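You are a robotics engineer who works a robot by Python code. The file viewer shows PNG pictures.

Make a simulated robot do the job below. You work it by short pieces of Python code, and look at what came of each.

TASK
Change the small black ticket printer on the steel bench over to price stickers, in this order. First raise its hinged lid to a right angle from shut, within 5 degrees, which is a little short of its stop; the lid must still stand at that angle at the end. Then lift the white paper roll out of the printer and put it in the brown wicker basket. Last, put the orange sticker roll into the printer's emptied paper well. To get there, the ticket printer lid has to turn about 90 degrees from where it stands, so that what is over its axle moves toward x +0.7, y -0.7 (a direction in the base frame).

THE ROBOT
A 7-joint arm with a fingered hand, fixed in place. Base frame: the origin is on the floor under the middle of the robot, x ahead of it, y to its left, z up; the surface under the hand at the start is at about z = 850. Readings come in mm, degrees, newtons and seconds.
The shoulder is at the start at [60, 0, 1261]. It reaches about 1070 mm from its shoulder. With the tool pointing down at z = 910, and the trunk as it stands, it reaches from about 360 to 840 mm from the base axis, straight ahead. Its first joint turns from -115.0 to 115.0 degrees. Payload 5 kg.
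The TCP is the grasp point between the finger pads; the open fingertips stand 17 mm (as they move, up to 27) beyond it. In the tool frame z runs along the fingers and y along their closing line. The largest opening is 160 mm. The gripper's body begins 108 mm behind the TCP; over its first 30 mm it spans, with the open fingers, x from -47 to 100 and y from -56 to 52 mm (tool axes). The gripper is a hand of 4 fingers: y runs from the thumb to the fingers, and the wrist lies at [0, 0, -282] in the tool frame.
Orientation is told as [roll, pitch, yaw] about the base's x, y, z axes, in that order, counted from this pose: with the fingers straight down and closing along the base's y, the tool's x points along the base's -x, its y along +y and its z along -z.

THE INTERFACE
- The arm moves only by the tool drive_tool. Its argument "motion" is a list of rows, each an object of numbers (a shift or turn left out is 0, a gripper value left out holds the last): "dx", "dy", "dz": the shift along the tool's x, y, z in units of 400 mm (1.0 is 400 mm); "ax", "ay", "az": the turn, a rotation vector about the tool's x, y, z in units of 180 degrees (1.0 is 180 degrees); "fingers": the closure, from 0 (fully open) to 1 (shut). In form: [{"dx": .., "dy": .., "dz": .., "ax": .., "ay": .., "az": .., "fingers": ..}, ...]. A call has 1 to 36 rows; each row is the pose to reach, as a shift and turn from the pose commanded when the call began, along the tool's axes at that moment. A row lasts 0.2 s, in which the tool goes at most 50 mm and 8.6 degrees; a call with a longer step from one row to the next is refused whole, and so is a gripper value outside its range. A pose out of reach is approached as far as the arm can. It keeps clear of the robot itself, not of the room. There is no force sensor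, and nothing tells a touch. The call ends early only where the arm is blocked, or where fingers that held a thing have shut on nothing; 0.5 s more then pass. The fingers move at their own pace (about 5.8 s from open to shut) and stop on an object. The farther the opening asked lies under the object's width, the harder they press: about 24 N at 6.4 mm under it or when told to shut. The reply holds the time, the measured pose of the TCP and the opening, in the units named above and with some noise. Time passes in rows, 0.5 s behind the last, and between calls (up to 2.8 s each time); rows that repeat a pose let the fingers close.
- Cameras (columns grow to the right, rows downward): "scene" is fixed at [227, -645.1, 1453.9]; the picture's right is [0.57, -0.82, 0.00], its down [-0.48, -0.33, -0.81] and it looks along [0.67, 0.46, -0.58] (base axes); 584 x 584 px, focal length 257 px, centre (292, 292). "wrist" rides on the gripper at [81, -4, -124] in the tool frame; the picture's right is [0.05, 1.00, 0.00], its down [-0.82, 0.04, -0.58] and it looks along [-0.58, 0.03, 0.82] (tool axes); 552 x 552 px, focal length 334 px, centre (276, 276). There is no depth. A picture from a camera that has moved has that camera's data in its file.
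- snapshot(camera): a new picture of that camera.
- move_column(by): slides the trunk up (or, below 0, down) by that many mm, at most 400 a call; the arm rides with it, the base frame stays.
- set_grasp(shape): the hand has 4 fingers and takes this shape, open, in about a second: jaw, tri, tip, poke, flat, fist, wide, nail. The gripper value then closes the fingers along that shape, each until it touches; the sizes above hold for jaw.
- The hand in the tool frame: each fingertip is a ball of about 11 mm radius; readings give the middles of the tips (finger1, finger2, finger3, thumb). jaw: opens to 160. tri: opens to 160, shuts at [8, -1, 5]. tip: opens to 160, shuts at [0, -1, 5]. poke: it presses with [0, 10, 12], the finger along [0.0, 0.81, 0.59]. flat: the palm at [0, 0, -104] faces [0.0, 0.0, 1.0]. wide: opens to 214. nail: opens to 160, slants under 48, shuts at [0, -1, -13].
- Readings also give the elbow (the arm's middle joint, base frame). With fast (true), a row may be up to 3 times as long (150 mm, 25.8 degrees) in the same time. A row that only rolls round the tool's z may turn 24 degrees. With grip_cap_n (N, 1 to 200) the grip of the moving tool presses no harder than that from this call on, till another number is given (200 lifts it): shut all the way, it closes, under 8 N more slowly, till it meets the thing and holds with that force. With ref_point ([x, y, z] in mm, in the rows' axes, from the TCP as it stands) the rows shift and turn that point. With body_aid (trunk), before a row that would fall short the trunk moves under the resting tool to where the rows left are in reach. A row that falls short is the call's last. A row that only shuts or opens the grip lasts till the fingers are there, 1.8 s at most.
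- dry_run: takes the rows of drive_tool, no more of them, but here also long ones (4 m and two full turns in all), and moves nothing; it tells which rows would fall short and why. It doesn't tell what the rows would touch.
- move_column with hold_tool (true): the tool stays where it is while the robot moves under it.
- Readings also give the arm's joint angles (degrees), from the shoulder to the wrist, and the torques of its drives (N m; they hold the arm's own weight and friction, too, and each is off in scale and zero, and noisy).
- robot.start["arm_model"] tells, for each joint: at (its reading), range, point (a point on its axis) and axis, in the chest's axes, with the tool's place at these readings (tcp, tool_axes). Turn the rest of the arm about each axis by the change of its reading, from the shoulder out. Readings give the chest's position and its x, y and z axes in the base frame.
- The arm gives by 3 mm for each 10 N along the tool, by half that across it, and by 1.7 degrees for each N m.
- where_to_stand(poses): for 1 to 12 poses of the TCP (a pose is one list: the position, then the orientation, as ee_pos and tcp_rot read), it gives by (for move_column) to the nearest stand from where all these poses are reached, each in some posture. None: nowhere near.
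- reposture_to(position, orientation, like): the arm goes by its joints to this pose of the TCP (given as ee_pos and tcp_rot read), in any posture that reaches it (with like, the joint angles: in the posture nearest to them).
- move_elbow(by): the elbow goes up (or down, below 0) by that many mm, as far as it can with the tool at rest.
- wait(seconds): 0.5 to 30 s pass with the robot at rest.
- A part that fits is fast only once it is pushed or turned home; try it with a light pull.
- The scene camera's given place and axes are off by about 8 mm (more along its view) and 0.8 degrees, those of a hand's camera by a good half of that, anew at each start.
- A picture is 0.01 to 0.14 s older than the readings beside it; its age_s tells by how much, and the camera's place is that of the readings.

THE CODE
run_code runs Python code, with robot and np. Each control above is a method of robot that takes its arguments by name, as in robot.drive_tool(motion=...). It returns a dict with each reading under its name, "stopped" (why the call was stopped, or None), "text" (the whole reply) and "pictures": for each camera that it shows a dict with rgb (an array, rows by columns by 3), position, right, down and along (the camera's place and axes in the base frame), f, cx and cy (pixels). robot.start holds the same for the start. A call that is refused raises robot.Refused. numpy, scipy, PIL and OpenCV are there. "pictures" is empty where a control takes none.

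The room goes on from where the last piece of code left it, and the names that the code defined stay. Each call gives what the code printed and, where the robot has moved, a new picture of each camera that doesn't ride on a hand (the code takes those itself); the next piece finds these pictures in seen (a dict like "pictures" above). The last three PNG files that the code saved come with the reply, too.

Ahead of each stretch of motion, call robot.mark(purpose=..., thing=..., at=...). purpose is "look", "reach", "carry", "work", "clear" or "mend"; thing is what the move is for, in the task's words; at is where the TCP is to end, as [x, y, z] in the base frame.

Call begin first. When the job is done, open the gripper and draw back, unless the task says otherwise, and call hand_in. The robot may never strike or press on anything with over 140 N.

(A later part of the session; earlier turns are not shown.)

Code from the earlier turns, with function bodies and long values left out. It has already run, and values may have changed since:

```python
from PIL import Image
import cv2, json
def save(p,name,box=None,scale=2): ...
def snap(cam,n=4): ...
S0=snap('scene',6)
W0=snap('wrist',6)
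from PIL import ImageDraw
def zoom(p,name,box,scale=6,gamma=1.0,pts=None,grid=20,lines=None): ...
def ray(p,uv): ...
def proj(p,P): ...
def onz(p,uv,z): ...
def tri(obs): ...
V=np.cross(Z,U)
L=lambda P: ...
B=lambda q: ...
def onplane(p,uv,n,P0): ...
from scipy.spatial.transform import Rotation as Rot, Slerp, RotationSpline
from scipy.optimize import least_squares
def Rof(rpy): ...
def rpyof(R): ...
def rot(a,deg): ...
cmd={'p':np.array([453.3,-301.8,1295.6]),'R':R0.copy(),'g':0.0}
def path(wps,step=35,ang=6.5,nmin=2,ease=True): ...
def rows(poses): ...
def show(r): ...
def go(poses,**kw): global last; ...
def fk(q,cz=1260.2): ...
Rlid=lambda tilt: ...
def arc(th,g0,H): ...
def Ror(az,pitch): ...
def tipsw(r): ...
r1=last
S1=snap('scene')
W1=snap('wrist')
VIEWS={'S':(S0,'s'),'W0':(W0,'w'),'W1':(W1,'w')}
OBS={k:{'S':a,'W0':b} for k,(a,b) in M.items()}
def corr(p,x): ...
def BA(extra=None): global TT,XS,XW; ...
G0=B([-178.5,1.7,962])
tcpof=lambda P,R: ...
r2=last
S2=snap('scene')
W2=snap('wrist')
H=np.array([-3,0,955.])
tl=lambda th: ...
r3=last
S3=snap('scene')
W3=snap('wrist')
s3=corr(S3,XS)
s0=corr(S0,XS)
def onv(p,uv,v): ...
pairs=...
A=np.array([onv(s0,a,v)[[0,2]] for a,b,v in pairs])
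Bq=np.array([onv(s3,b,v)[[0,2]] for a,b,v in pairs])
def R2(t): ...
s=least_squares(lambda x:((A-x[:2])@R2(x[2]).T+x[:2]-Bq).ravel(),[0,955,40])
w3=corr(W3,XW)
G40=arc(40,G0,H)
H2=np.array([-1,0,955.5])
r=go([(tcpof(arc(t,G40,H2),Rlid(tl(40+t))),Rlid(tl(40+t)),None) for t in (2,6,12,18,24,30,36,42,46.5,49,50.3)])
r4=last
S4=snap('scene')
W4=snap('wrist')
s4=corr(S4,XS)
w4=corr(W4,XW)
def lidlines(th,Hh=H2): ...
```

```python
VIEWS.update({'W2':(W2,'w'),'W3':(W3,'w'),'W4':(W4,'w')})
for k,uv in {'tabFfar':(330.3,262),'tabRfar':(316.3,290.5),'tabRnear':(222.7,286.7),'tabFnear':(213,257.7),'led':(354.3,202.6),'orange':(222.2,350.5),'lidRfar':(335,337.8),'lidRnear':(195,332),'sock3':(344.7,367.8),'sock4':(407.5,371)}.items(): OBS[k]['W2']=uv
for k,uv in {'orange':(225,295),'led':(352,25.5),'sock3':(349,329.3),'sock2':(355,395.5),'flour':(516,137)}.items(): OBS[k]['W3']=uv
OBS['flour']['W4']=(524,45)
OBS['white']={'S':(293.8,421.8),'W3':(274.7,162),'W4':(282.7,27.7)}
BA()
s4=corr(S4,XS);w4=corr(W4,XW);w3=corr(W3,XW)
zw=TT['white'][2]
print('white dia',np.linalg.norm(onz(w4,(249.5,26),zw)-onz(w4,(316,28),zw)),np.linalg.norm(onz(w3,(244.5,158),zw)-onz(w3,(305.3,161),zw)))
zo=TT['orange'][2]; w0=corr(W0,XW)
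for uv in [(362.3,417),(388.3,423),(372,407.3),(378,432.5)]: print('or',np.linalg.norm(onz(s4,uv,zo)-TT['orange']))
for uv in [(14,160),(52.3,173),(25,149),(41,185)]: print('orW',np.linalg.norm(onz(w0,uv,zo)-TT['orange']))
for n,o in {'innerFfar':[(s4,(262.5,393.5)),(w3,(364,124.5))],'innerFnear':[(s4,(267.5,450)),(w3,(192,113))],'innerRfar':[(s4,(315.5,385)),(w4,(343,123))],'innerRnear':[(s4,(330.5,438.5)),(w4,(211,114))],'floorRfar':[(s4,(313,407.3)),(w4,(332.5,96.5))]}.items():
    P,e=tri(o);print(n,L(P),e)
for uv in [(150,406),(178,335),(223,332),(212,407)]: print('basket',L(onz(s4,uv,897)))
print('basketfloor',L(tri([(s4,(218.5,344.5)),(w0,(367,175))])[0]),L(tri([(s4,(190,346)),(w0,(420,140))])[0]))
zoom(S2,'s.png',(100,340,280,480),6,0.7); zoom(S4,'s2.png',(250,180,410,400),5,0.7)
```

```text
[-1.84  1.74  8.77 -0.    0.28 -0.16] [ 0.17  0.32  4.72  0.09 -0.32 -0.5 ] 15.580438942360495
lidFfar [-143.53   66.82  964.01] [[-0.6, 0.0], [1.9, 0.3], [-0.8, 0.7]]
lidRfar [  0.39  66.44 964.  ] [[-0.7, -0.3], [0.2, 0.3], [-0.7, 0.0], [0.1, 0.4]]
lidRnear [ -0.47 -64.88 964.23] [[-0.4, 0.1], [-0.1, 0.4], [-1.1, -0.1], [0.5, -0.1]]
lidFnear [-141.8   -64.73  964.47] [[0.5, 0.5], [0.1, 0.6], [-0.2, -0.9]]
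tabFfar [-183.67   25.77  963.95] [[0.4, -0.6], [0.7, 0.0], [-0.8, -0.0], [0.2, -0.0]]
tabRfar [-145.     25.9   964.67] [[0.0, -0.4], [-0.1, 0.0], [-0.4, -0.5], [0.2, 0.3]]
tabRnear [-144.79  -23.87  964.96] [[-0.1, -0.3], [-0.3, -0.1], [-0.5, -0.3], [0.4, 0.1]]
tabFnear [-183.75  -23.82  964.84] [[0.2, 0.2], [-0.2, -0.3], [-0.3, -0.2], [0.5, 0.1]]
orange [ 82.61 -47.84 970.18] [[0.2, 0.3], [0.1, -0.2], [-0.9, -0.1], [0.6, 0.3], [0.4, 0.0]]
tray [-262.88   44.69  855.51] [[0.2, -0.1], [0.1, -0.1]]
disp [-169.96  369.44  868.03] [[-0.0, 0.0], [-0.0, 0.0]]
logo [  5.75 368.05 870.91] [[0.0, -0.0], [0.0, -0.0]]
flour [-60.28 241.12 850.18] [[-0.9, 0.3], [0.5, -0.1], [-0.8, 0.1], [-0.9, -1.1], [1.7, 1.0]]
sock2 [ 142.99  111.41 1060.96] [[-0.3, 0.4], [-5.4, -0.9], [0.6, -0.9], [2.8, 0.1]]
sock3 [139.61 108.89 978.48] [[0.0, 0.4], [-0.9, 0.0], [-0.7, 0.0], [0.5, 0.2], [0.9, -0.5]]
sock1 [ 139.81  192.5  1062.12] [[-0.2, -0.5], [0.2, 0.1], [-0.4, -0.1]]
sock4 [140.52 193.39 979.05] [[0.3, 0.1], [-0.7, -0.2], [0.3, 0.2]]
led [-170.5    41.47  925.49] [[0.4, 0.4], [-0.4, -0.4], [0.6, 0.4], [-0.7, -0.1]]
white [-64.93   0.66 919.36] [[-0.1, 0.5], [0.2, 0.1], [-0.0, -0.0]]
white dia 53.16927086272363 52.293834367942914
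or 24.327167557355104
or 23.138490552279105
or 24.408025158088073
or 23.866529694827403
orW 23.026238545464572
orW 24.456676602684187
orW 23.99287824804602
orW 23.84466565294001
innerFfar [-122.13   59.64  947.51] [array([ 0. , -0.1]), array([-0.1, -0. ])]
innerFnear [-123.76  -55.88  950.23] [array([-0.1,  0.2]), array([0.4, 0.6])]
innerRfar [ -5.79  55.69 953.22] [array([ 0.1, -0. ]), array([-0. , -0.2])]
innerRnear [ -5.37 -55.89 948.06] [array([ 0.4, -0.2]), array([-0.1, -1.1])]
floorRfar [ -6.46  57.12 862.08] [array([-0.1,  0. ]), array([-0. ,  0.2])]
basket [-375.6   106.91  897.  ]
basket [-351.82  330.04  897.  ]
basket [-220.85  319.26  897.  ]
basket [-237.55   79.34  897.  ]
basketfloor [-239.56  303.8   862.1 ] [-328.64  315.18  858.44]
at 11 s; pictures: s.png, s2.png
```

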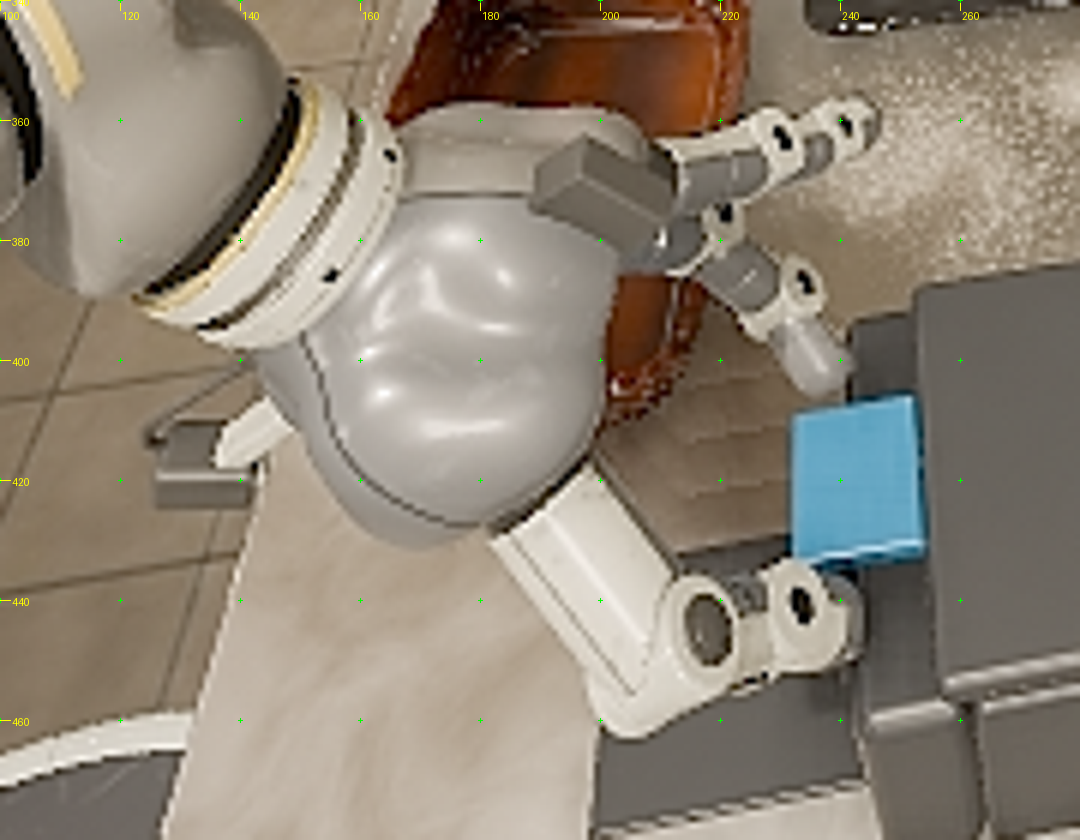

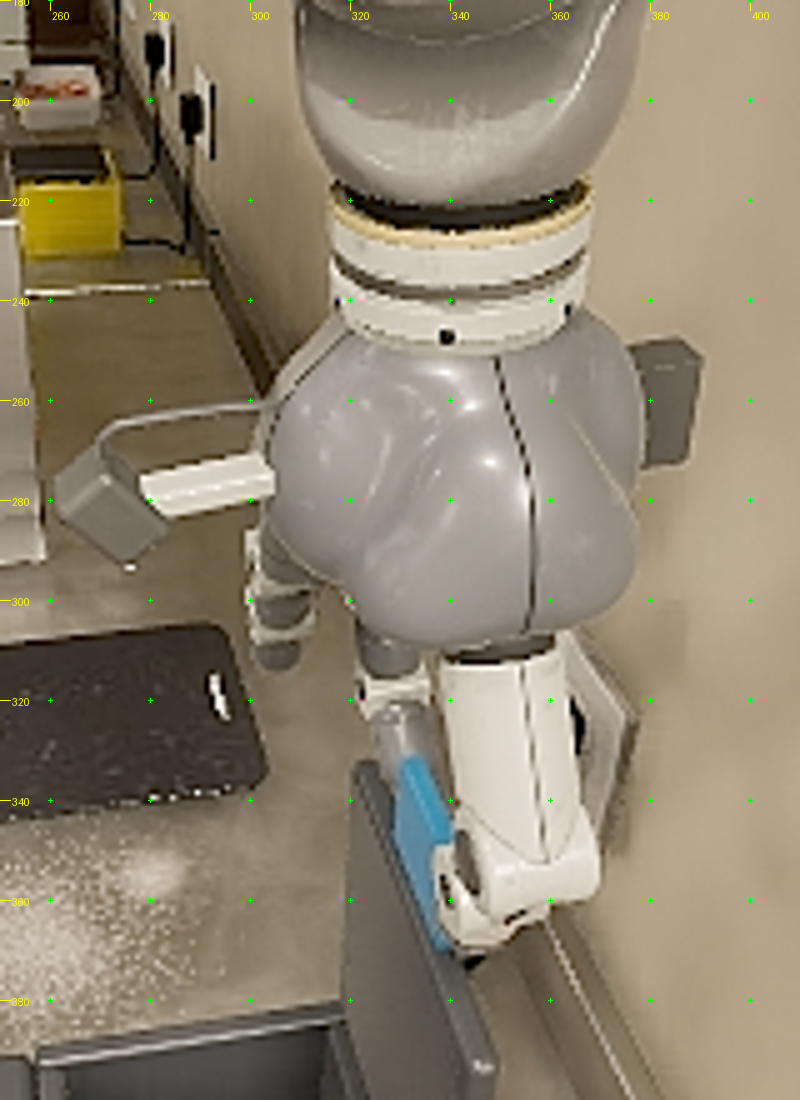

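```python
def rect(p,r,x,name,scale=5):
    R=Rof(r['tcp_rot']);t=np.array(r['ee_pos'])
    ys=np.arange(-120,120,1/scale);zs=np.arange(-110,30,1/scale);Y,Zz=np.meshgrid(ys,zs)
    P=t+np.stack([np.full_like(Y,x),Y,Zz],-1)@R.T-p['position'];d=P@p['along']
    mx=(p['cx']+p['f']*(P@p['right'])/d-.5).astype(np.float32);my=(p['cy']+p['f']*(P@p['down'])/d-.5).astype(np.float32)
    a=cv2.remap((255*(p['rgb']/255)**.6).astype(np.uint8),mx,my,cv2.INTER_CUBIC)
    im=Image.fromarray(a);dr=ImageDraw.Draw(im)
    for y in range(-120,120,10):
        dr.text(((y+120)*scale,0),str(y),fill=(255,255,0))
        for z in range(-110,30,10):
            X,Yy=(y+120)*scale,(z+110)*scale; dr.ellipse([X-1,Yy-1,X+1,Yy+1],fill=(0,255,0))
    for z in range(-110,30,10): dr.text((0,(z+110)*scale),str(z),fill=(255,255,0))
    for tp in (r['fingertips'][1],r['fingertips'][3]):
        X,Yy=(tp[1]+120)*scale,(tp[2]+110)*scale; dr.ellipse([X-11*scale,Yy-11*scale,X+11*scale,Yy+11*scale],outline=(255,0,255))
    im.save(name)
rect(corr(W2,XW),r2,0,'a.png');rect(corr(W4,XW),r4,0,'b.png');rect(corr(W0,XW),robot.start,0,'c.png')
```

```text
at 11 s; pictures: a.png, b.png, c.png
```

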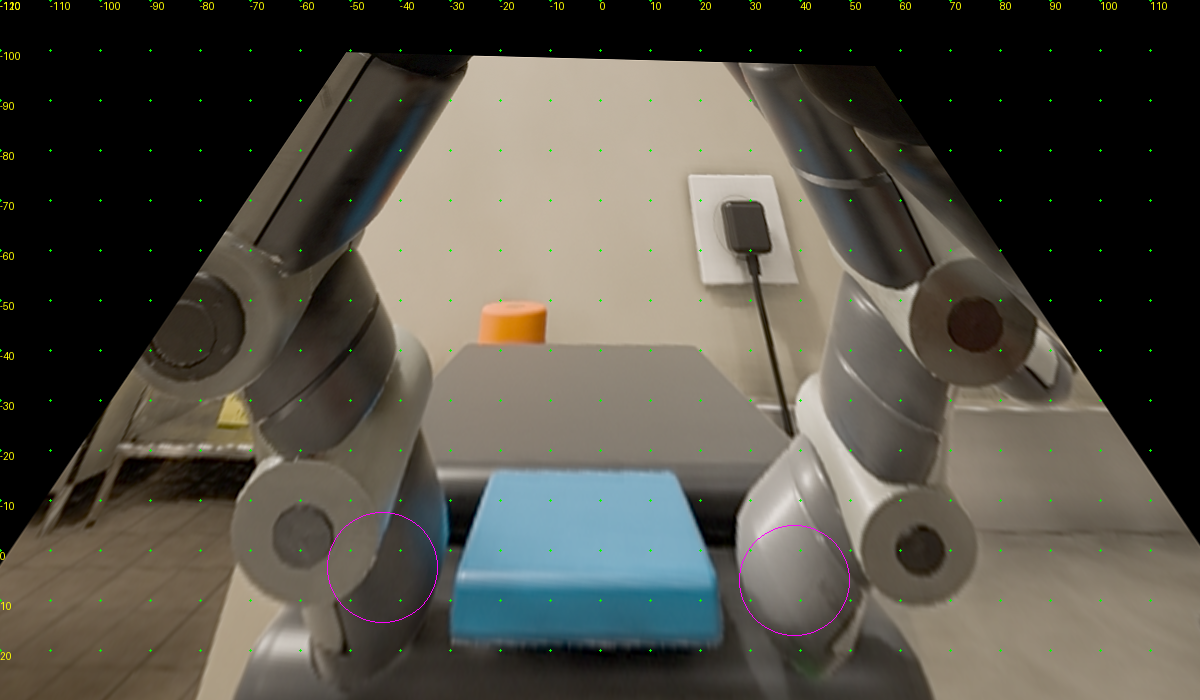

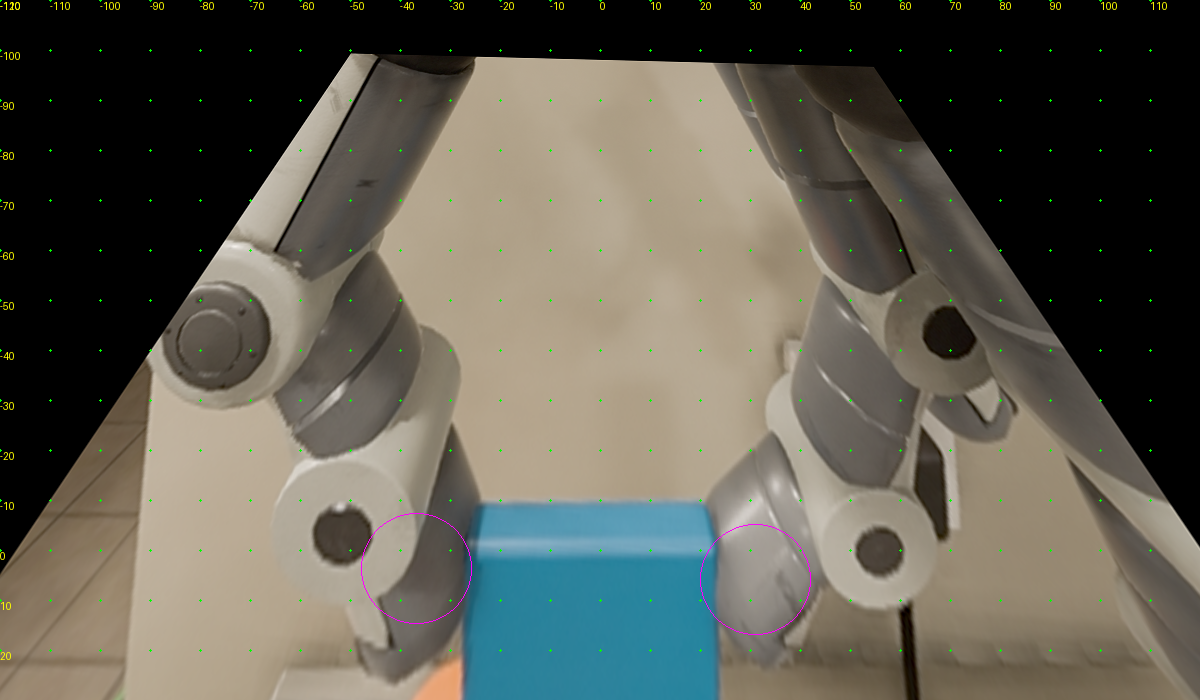

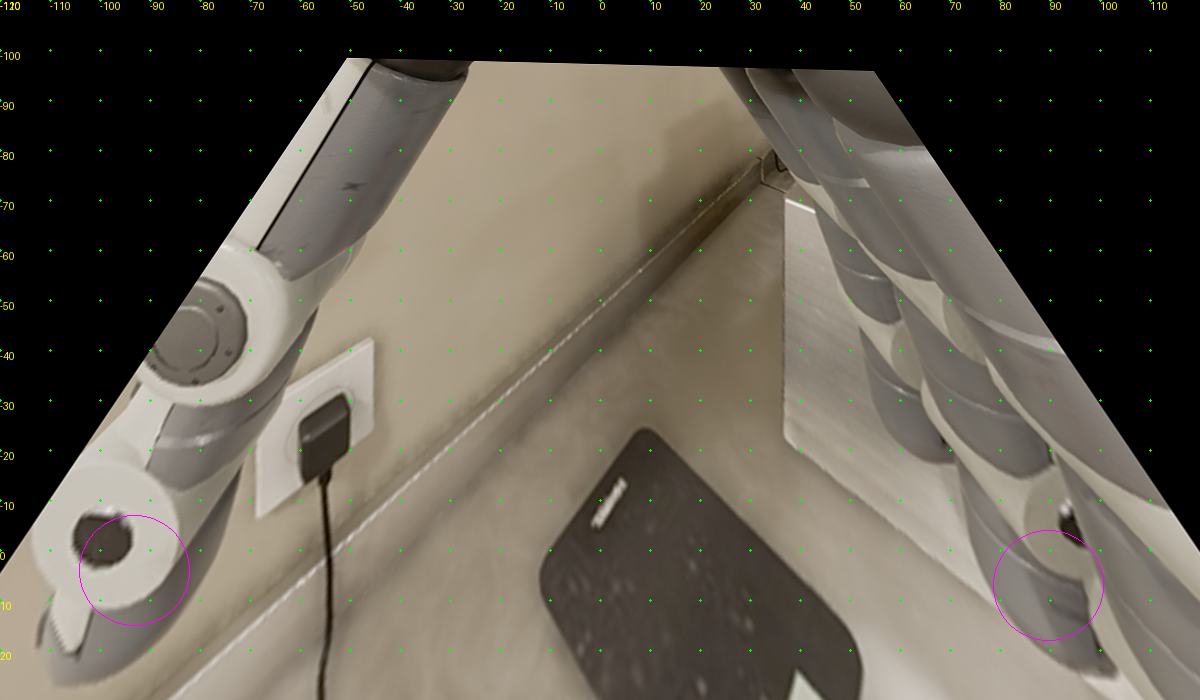

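```python
def t2w(r,q): return np.array(r['ee_pos'])+Rof(r['tcp_rot'])@np.asarray(q,float)
def w2t(r,P): return Rof(r['tcp_rot']).T@(P-np.array(r['ee_pos']))
w2=corr(W2,XW);s2=corr(S2,XS);s1=corr(S1,XS);s0=corr(S0,XS);w1=corr(W1,XW)
def onx(p,r,uv,x): return w2t(r,onplane(p,uv,Rof(r['tcp_rot'])[:,0],t2w(r,[x,0,0])))
D={'fd':((64,0),(234.1,386.7),(55.8,.2),(444.5,278)),'fm':((75,-45.3),(220.9,375.4),(70,-43.7),(522,361)),'td':((-59.4,-2.8),(233.4,440.9),(-51.5,-3),(110,262)),'tm':((-82.5,-44),(218.3,445),(-77,-42.7),(12,333))}
for k,(a,b,c,d) in D.items():
    uv=proj(w2,t2w(r2,[0,*a]))
    s=least_squares(lambda x:np.r_[proj(w2,t2w(r2,x))-uv,proj(s2,t2w(r2,x*[-1,1,1]))-b],np.array([12.,*a]))
    print(k,'60:',s.x,s.fun,'45:',onx(w4,r4,proj(w4,t2w(r4,[0,*c])),s.x[0]),'84:',onx(w1,r1,d,s.x[0]))
print('spare',onx(s1,r1,(207.6,350),-42),onx(s1,r1,(220,347),-42),onx(s2,r2,(230.3,362.5),-42),onx(s2,r2,(240.8,361),-42))
st=robot.start
print('open',onx(s0,st,(209,201.3),16),onx(s0,st,(224.7,233),14),onx(s0,st,(127.7,187.5),42),onx(s0,st,(132.5,213),42))
def ring(r,z,rad,c=(0,0)): 
    P=[t2w(r,[c[0]+rad*np.cos(a),c[1]+rad*np.sin(a),z]) for a in np.linspace(0,2*np.pi,37)]; return list(zip(P[:-1],P[1:]))
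def rings(r): return ring(r,-120,52)+ring(r,-140,52)+ring(r,-180,42)+ring(r,-230,55)+ring(r,-282,65)
zoom(s0,'a.png',(50,0,280,270),4,.7,lines=rings(st));zoom(s4,'b.png',(230,60,430,390),4,.7,lines=rings(r4));zoom(corr(S3,XS),'c.png',(90,200,300,420),5,.7,lines=rings(r3))
```

```text
fd 60: [  8.97  56.5  -13.29] [ 0.21 -0.29 -1.39  1.19] 45: [  8.97  49.04 -13.39] 84: [  8.97  63.26 -17.6 ]
fm 60: [ 50.8   24.61 -92.93] [-0.05 -0.09 -1.34 -0.98] 45: [ 50.8   22.54 -92.55] 84: [ 50.8   25.35 -95.74]
td 60: [ 11.8  -51.28 -19.88] [ 0.09 -0.44 -1.97  0.32] 45: [ 11.8  -44.36 -20.42] 84: [ 11.8  -59.01 -22.98]
tm 60: [ 14.75 -68.08 -57.93] [ 0.01 -0.4  -2.38 -0.15] 45: [ 14.75 -63.31 -57.06] 84: [ 14.75 -66.88 -61.35]
spare [-42.    78.36 -59.43] [-42.   105.7  -28.88] [-42.    76.64 -56.82] [-42.    98.8  -24.86]
open [ 16.   -71.41 -57.76] [ 14.   -89.01 -20.15] [ 42.    68.01 -59.32] [ 42.    81.01 -20.57]
at 11 s; pictures: a.png, b.png, c.png
```

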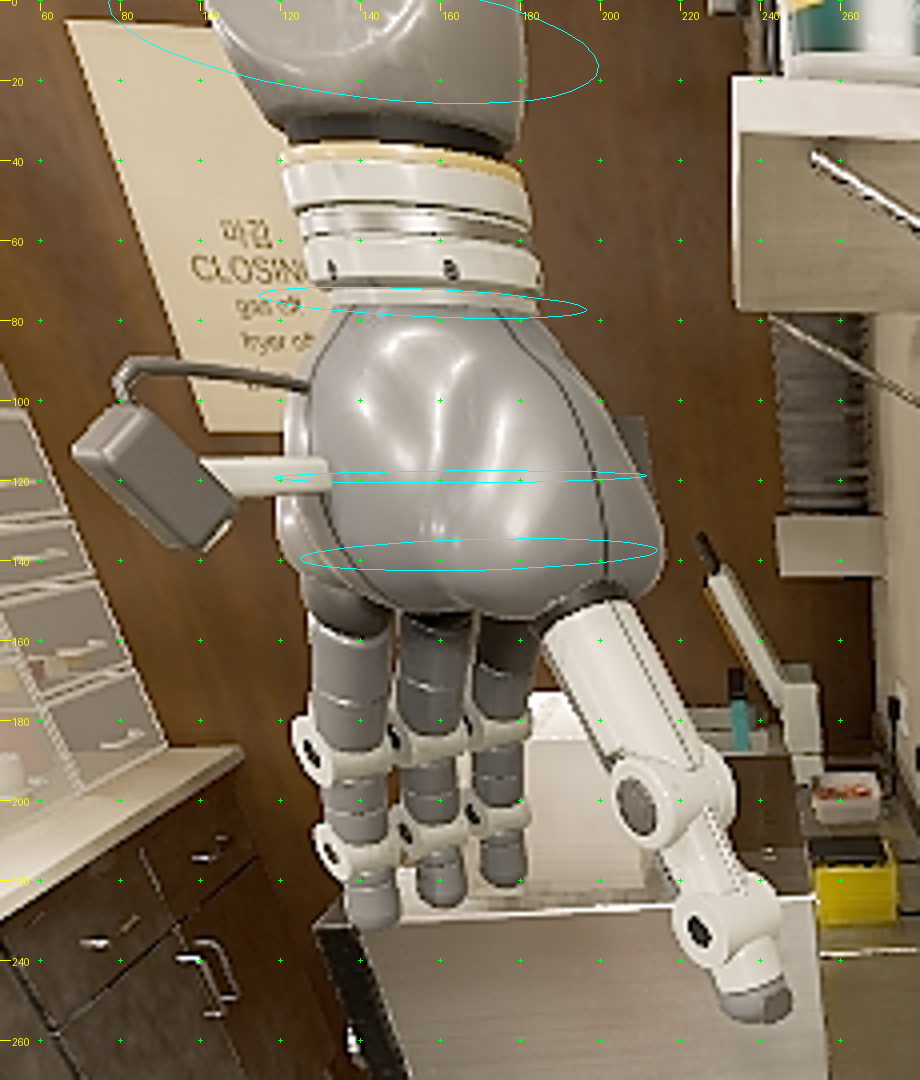

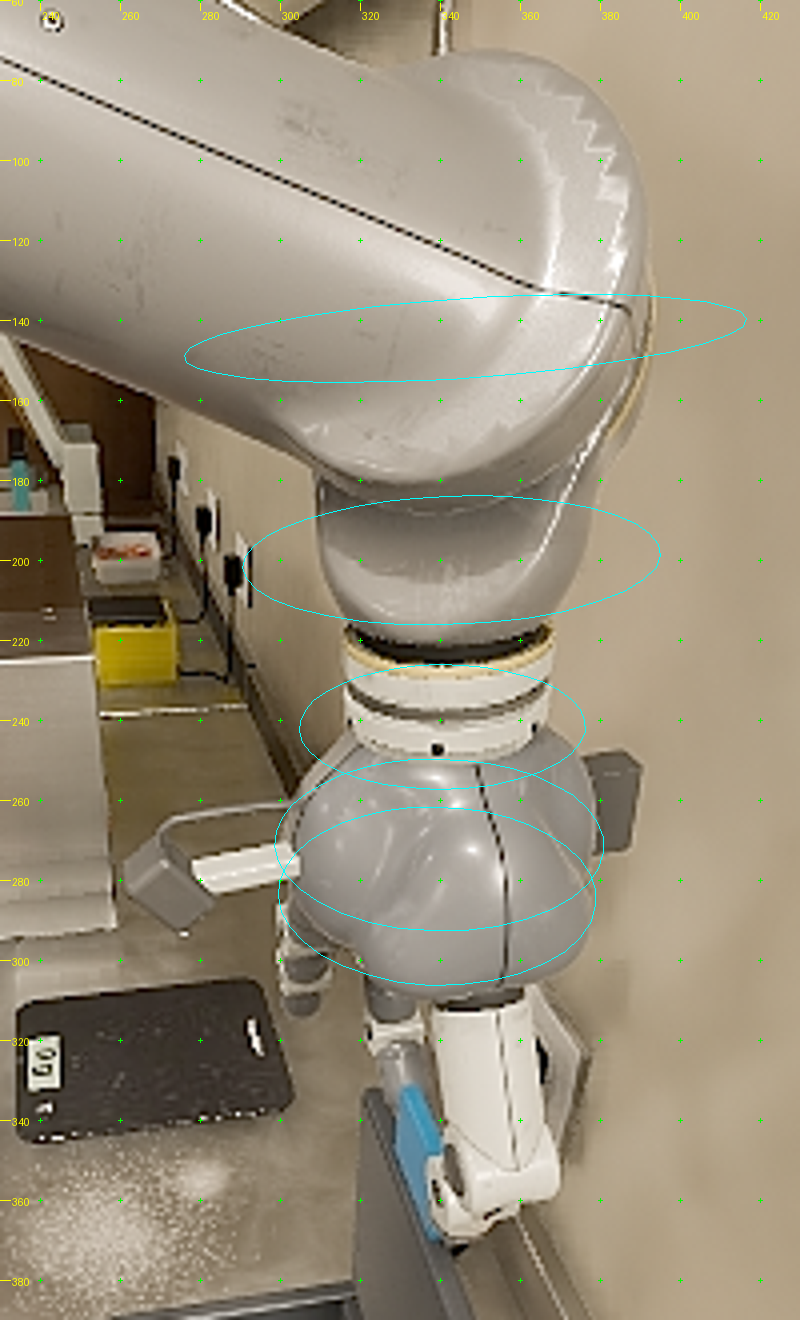

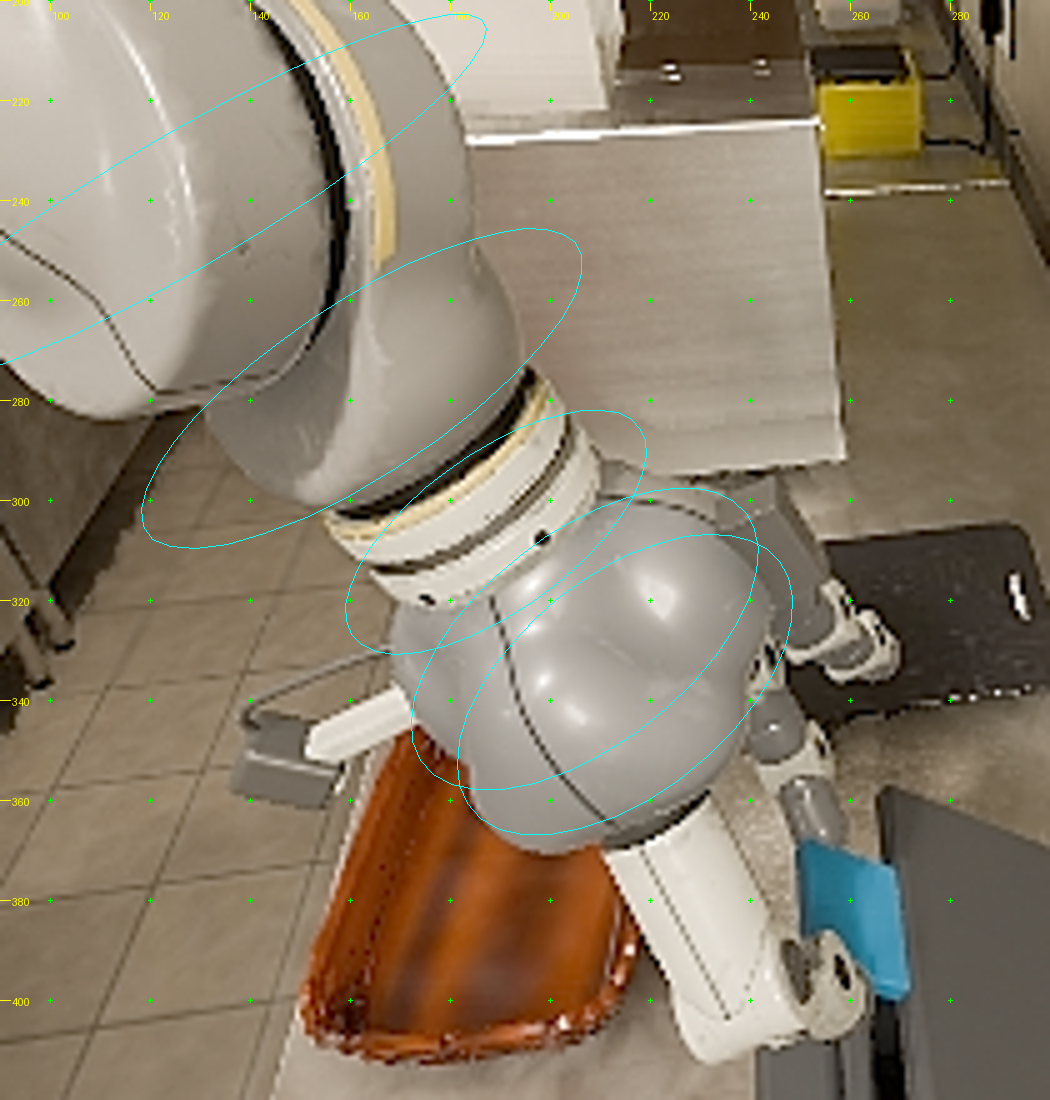

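```python
OP=[30,45,60,84,160]
JT={'ft':[(24.5,6),(31.1,6),(38.8,6),(49.3,6.5),(90,7)],'fd':[(40,-18.3),(46.8,-18.3),(53.5,-18.5),(62,-20),(82,-21)],'fm':[(54,-54),(58.6,-55.5),(63,-56.5),(66,-58),(67,-59)],
'tt':[(-27.5,3.5),(-36.2,3.5),(-43.4,3.5),(-56,3.8),(-93,4)],'td':[(-35,-24),(-43,-24),(-49.5,-24),(-59,-25),(-86,-22)],'tm':[(-57,-57),(-62,-58.5),(-66.5,-59.5),(-68,-61),(-68,-59)]}
def J(k,o): a=np.array(JT[k]);return np.array([np.interp(o,OP,a[:,0]),np.interp(o,OP,a[:,1])])
def hand(shape,o,spare=118):
    P=[];Rr=[];N=[]
    def seg(a,b,r,n,name):
        for t in np.linspace(0,1,n): P.append(np.array(a)*(1-t)+np.array(b)*t);Rr.append(r);N.append(name)
    act={'tip':[0],'tri':[0,30],'jaw':[0,30,-30]}[shape]
    for x in (30,0,-30):
        if x in act: c=[(33,-108),J('fm',o),J('fd',o),J('ft',o)]
        else:
            f=(spare-100)/23; c=[(33,-108),(68+10*f,-56-6*f),(88+15*f,-23-8*f),(spare,3-15*f)]
        c=[np.r_[x,k] for k in c]
        seg(c[0],c[1],11,8,f'f{x}p');seg(c[1],c[2],10,14,f'f{x}m');seg(c[2],c[3],10,8,f'f{x}d');seg(c[3],c[3],11,1,f'f{x}tip')
    c=[np.r_[0,k] for k in [(-33,-108),J('tm',o),J('td',o),J('tt',o)]]
    seg(c[0],c[1],13.5,8,'tp');seg(c[1],c[2],12,14,'tm');seg(c[2],c[3],11.5,8,'td')
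    for x in(-17,17):
        for y in(-26,22): seg((x,y,-132),(x,y*.6,-145),31,2,'body')
    for x in(-42,42): seg((x,42,-110),(x,42,-140),10,3,'box')
    seg((0,0,-175),(0,0,-215),34,3,'flange');seg((0,0,-235),(0,0,-240),42,1,'w1');seg((0,0,-282),(0,0,-282),62,1,'wrist')
    seg((45,-4,-135),(85,-4,-135),6,5,'brk');seg((84,-4,-130),(94,-4,-143),16,2,'cam')
    return np.array(P),np.array(Rr),np.array(N)
BOX={'wallN':([-133,-66,850],[3,-56,950]),'wallF':([-133,57,850],[3,67,950]),'wallFront':([-133,-66,850],[-123,67,950]),'wallRear':([-6.5,-66,850],[3,67,950]),'housing':([-170,-68,850],[-133,69,953]),
'lid':([-3,-66,953],[10,68,1101]),'tab':([2,-24,1100],[10,26,1141]),'wall':([145,-600,0],[300,900,2500]),'splash':([128,-150,850],[145,900,910])}
def clear(p,R,h,box=BOX):
    P,Rr,N=h;Q=p+P@R.T;out={}
    for k,(a,b) in box.items():
        a=np.array(a);b=np.array(b);d=np.abs(Q-(a+b)/2)-(b-a)/2
        s=np.linalg.norm(np.maximum(d,0),axis=1)+np.minimum(d.max(1),0)-Rr;i=s.argmin();out[k]=(round(float(s[i]),2),str(N[i]))
    return out
def RL(phi,lu,lv): return Rot.from_rotvec(np.radians([-lv,lu,0])).as_matrix()@rot([0,0,1],phi)@np.diag([-1.,1,-1])
from scipy.optimize import differential_evolution as DE
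WC=np.array([-65,0.6,919.4])
def poseW(x,shape,o,depth,xc):
    R=RL(*x[:3]); tips=[np.r_[0,J('tt',o)],np.r_[0,J('ft',o)]]+([np.r_[30,J('ft',o)]] if shape=='tri' else [])
    c=R@np.array([xc,-2.4,4.7]); p=WC-c; p[2]=WC[2]-depth-max((R@t)[2] for t in tips); return p,R
for shape,o,xc in (('tip',58,0),('tri',53,15),('tri',58,10)):
  h=hand(shape,o)
  for ml in (0.01,8,16):
    s=DE(lambda x:-min(v[0] for v in clear(*poseW(x,shape,o,6,xc),h).values()),[(0,70),(-ml,ml),(-ml,ml)],seed=1,maxiter=30,popsize=12,polish=False)
    p,R=poseW(s.x,shape,o,6,xc);print(shape,o,xc,s.x,p,-s.fun,{k:v for k,v in clear(p,R,h).items() if v[0]<10})
```

```text
tip 58 0 [26.76  0.   -0.  ] [-66.08   2.74 916.9 ] -6.08 {'wallN': (-1.59, 'tm'), 'wallF': (-6.08, 'f0m'), 'wallFront': (-2.42, 'f30m'), 'housing': (-6.06, 'f30m'), 'lid': (5.18, 'body')}
tip 58 0 [27.45  3.76 -1.88] [-65.79   2.57 917.14] -3.87 {'wallN': (-3.87, 'tm'), 'wallF': (-3.87, 'f0m'), 'wallFront': (-0.26, 'f30m'), 'housing': (-3.84, 'f30m'), 'lid': (-3.85, 'body')}
tip 58 0 [27.45  3.67 -1.87] [-65.8    2.57 917.18] -3.88 {'wallN': (-3.82, 'tm'), 'wallF': (-3.88, 'f0m'), 'wallFront': (-0.29, 'f30m'), 'housing': (-3.87, 'f30m'), 'lid': (-3.64, 'body')}
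tri 53 15 [48.49 -0.01 -0.  ] [-56.86  13.42 916.9 ] -7.86 {'wallF': (-2.55, 'f0m'), 'wallFront': (-4.51, 'f30m'), 'wallRear': (-0.71, 'tm'), 'housing': (4.5, 'f30m'), 'lid': (-7.86, 'body')}
tri 53 15 [38.56 -3.02 -7.99] [-55.07  11.03 916.66] -1.51 {'wallN': (5.63, 'tm'), 'wallF': (-1.5, 'f0m'), 'wallFront': (-1.51, 'f30m'), 'wallRear': (4.43, 'tm'), 'housing': (7.62, 'f30m'), 'lid': (-1.5, 'body')}
tri 53 15 [ 35.93  -3.52 -10.81] [-54.63  10.21 915.2 ] -0.39 {'wallN': (-0.38, 'tm'), 'wallF': (-0.39, 'f0m'), 'wallFront': (-0.39, 'f30m'), 'wallRear': (5.26, 'tm'), 'housing': (8.72, 'f30m'), 'lid': (-0.34, 'body')}
tri 58 10 [39.95 -0.   -0.01] [-58.88   8.86 916.9 ] -5.08 {'wallF': (-5.07, 'f0m'), 'wallFront': (-5.08, 'f30m'), 'wallRear': (5.47, 'tm'), 'housing': (4.23, 'f30m'), 'lid': (-4.84, 'body')}
tri 58 10 [34.03 -1.05 -7.71] [-58.15   7.48 915.53] -2.09 {'wallN': (-2.09, 'tm'), 'wallF': (-2.09, 'f0m'), 'wallFront': (-2.09, 'f30m'), 'wallRear': (7.88, 'tm'), 'housing': (7.37, 'f30m'), 'lid': (-2.09, 'body')}
tri 58 10 [34.01 -1.08 -7.73] [-58.15   7.47 915.53] -2.11 {'wallN': (-2.1, 'tm'), 'wallF': (-2.09, 'f0m'), 'wallFront': (-2.11, 'f30m'), 'wallRear': (7.92, 'tm'), 'housing': (7.35, 'f30m'), 'lid': (-2.01, 'body')}
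at 11 s; pictures: none, as the robot has not moved
```

```python
for shape,o,xc,dep in (('tip',52,0,5),('tip',58,0,0),('tri',47,15,6),('tri',53,15,0),('tri',49,12,6),('tri',55,12,0),('tri',51,8,6)):
    h=hand(shape,o,113);ml=10
    s=DE(lambda x:-min(v[0]-(2 if k=='lid' else 0) for k,v in clear(*poseW(x,shape,o,dep,xc),h).items()),[(0,70),(-ml,ml),(-ml,ml)],seed=1,maxiter=30,popsize=12,polish=False)
    p,R=poseW(s.x,shape,o,dep,xc);print(shape,o,xc,dep,s.x,p,-s.fun,{k:v for k,v in clear(p,R,h).items() if v[0]<10})
OC=np.array([82.6,-47.8,970.2])
def poseO(x,xc,dep=22):
    R=RL(*x[:3]);return OC-[0,0,dep]-R@np.array([xc,-2.4,4.7]),R
SH=L([60,0,1260])
for shape,o,xc in (('tip',66,0),('tri',62,12),('jaw',66,0)):
  for rng in ((-70,70),(110,250)):
    h=hand(shape,o,120)
    s=DE(lambda x:-min(v[0] for k,v in clear(*poseO(x,xc),h).items()),[rng,(-15,15),(-15,15)],seed=1,maxiter=30,popsize=12,polish=False)
    p,R=poseO(s.x,xc);print(shape,s.x,p,-s.fun,np.linalg.norm(p-282*R[:,2]-SH),{k:v for k,v in clear(p,R,h).items() if v[0]<25})
zoom(W3,'a.png',(160,70,400,260),5,.6);zoom(W4,'b.png',(170,0,400,150),5,.6)
```

```text
tip 52 0 5 [24.01  2.7  -2.32] [-65.75   2.6  918.44] -2.84 {'wallN': (-2.84, 'tm'), 'wallF': (-2.83, 'f0m'), 'wallFront': (-0.32, 'f30m'), 'housing': (-2.78, 'f30m'), 'lid': (-0.53, 'body')}
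tip 58 0 0 [25.74  2.54 -3.01] [-65.83   2.51 922.87] -2.85 {'wallN': (-2.85, 'tm'), 'wallF': (-2.85, 'f0m'), 'wallFront': (0.64, 'f30m'), 'housing': (-2.83, 'f30m'), 'lid': (-0.58, 'body')}
tri 47 15 6 [35.08 -4.73 -9.99] [-54.6   10.13 916.25] 0.54 {'wallN': (2.21, 'tm'), 'wallF': (0.54, 'f0m'), 'wallFront': (0.54, 'f30m'), 'wallRear': (8.51, 'tm'), 'housing': (9.39, 'f30m'), 'lid': (2.59, 'body')}
tri 53 15 0 [ 37.06  -4.37 -10.  ] [-54.94  10.5  922.03] -0.36 {'wallN': (5.23, 'tm'), 'wallF': (-0.36, 'f0m'), 'wallFront': (-0.36, 'f30m'), 'wallRear': (7.32, 'tm'), 'housing': (8.61, 'f30m'), 'lid': (1.73, 'body')}
tri 49 12 6 [33.06 -3.45 -8.81] [-56.59   8.3  916.15] 0.07 {'wallN': (0.1, 'tm'), 'wallF': (0.07, 'f0m'), 'wallFront': (0.07, 'f30m'), 'housing': (9.22, 'f30m'), 'lid': (2.08, 'body')}
tri 55 12 0 [33.91 -3.29 -9.98] [-56.71   8.3  921.24] -0.39 {'wallN': (0.45, 'tm'), 'wallF': (-0.39, 'f0m'), 'wallFront': (-0.39, 'f30m'), 'wallRear': (9.86, 'tm'), 'housing': (8.83, 'f30m'), 'lid': (1.62, 'body')}
tri 51 8 6 [31.11 -1.6  -6.45] [-59.53   6.21 916.56] -0.82 {'wallN': (-0.81, 'tm'), 'wallF': (-0.82, 'f0m'), 'wallFront': (-0.82, 'f30m'), 'housing': (8.51, 'f30m'), 'lid': (1.21, 'body')}
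tip [  6.42  -2.02 -14.89] [ 82.16 -46.7  953.34] 10.69 788.2657335375604 {'lid': (10.7, 'box'), 'tab': (20.9, 'box'), 'wall': (10.69, 'wrist')}
tip [134.12  -8.48 -15.  ] [ 80.24 -50.59 952.01] 0.75 757.2964985685045 {'lid': (0.75, 'body'), 'wall': (0.8, 'cam')}
tri [  8.86  -5.54 -14.99] [ 93.53 -45.08 954.91] 11.94 782.4089790527929 {'lid': (11.94, 'cam'), 'tab': (22.24, 'box'), 'wall': (12.08, 'body')}
tri [137.38  -4.82 -15.  ] [ 71.72 -42.76 953.5 ] -3.12 764.138827739166 {'lid': (-3.08, 'body'), 'wall': (-3.12, 'cam')}
jaw [  6.26  -2.05 -15.  ] [ 82.16 -46.71 953.34] 10.73 788.2585907777305 {'lid': (10.73, 'box'), 'tab': (21.03, 'box'), 'wall': (10.83, 'wrist')}
jaw [219.67  -7.8    6.52] [ 83.47 -49.09 953.24] -4.75 743.7438325504778 {'lid': (-4.74, 'body'), 'tab': (1.77, 'body'), 'wall': (-4.75, 'cam')}
at 11 s; pictures: a.png, b.png
```

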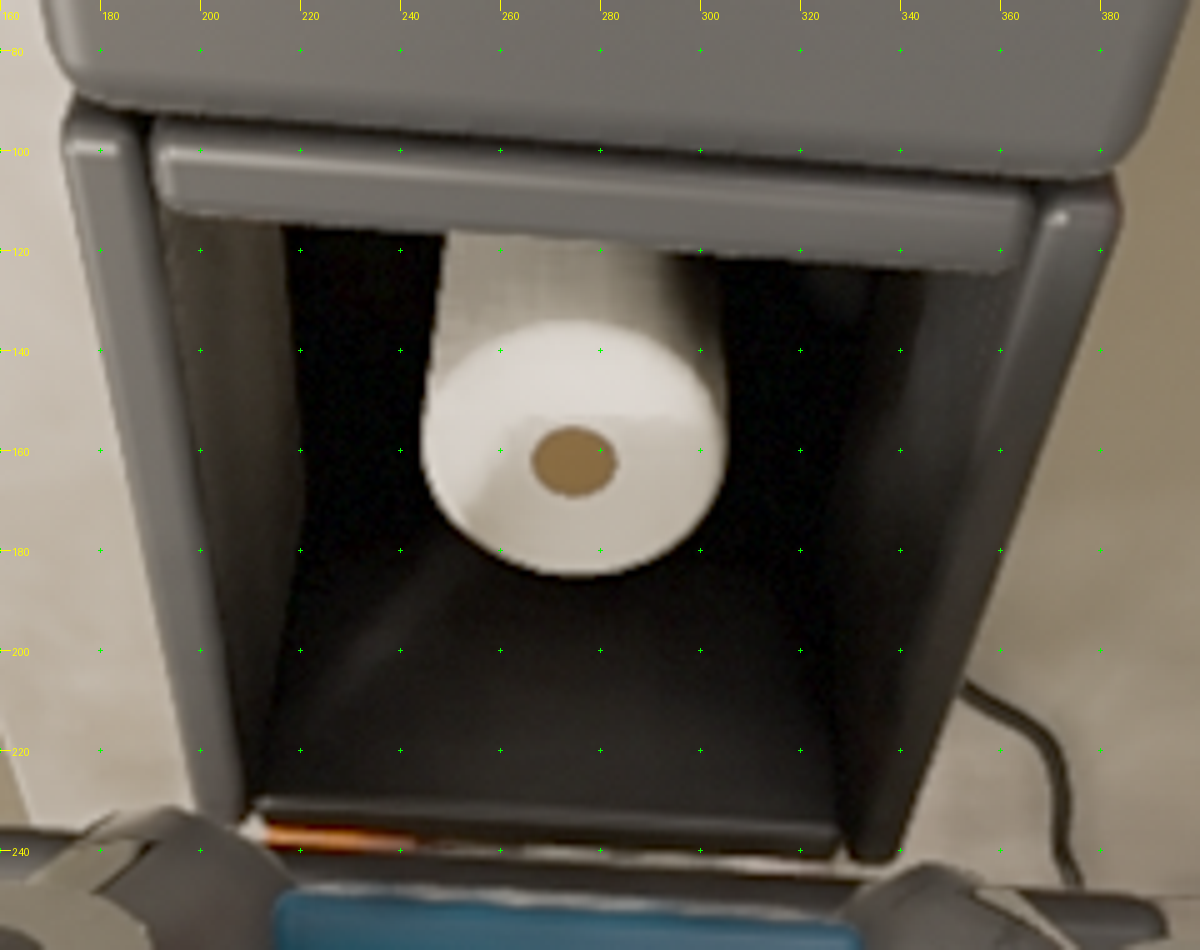

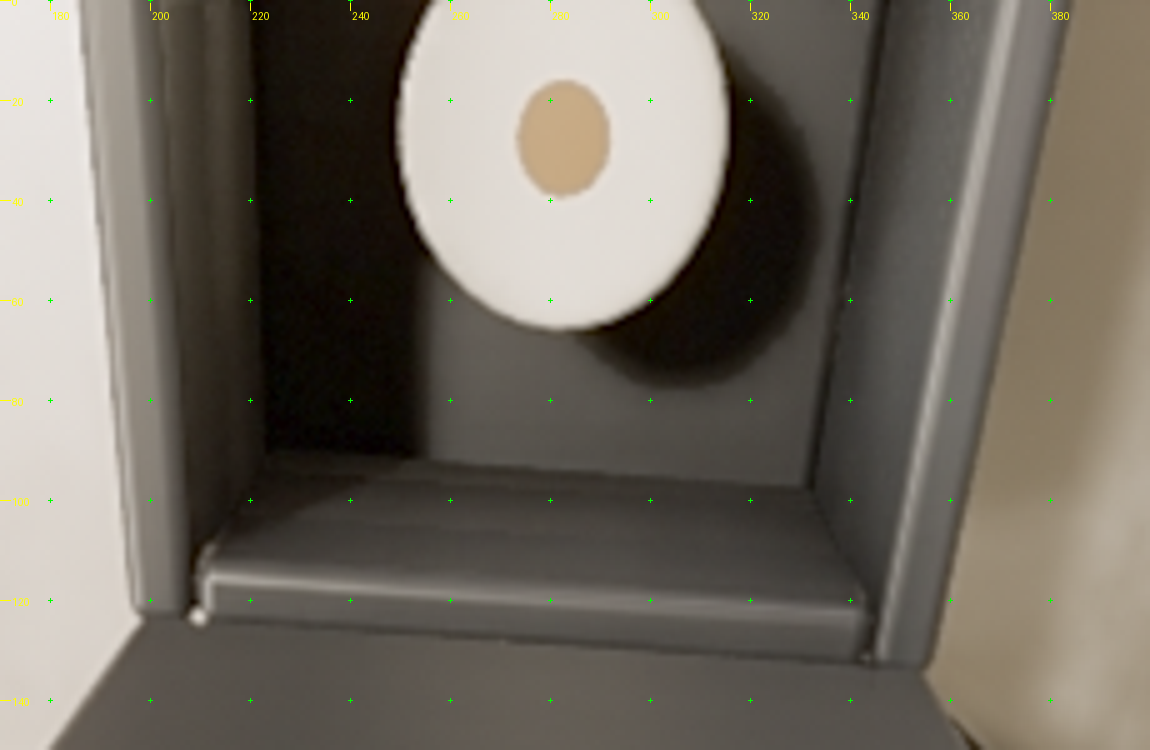

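```python
robot.mark(purpose='clear',thing='ticket printer lid',at=[float(x) for x in cmd['p']])
r=robot.set_grasp(shape='tri');last=r;cmd['g']=0.0;show(r)
r5=last;S5=snap('scene');W5=snap('wrist')
zoom(corr(W5,XW),'w.png',(0,0,552,552),2,0.6,pts=tipsw(r5),grid=40,lines=lidlines(90)); zoom(corr(S5,XS),'s.png',(220,300,420,500),6,0.7,pts=tipsw(r5),lines=lidlines(90))
```

```text
stopped None t 12.3 L [   5.32    3.72 1137.6 ] rot [0.1, -5.2, -44.6] open 159.2 
 err [ 0.49 -0.48  0.44] [ 0.1 -0.3  0.2] 
 tips [[30.1, 92.0, 6.6], [-0.1, 88.4, 6.6], [-30.0, 122.8, -13.1], [-0.2, -88.6, 5.7]] 
 q [40.8, 43.9, -16.2, 67.1, -8.8, 77.5, -124.3] tau [0.04, -44.33, -3.42, -10.71, 0.29, -0.16, -0.2] chest [-0.5, -0.6, 1260.0]
at 12 s; pictures: scene, w.png, s.png
```

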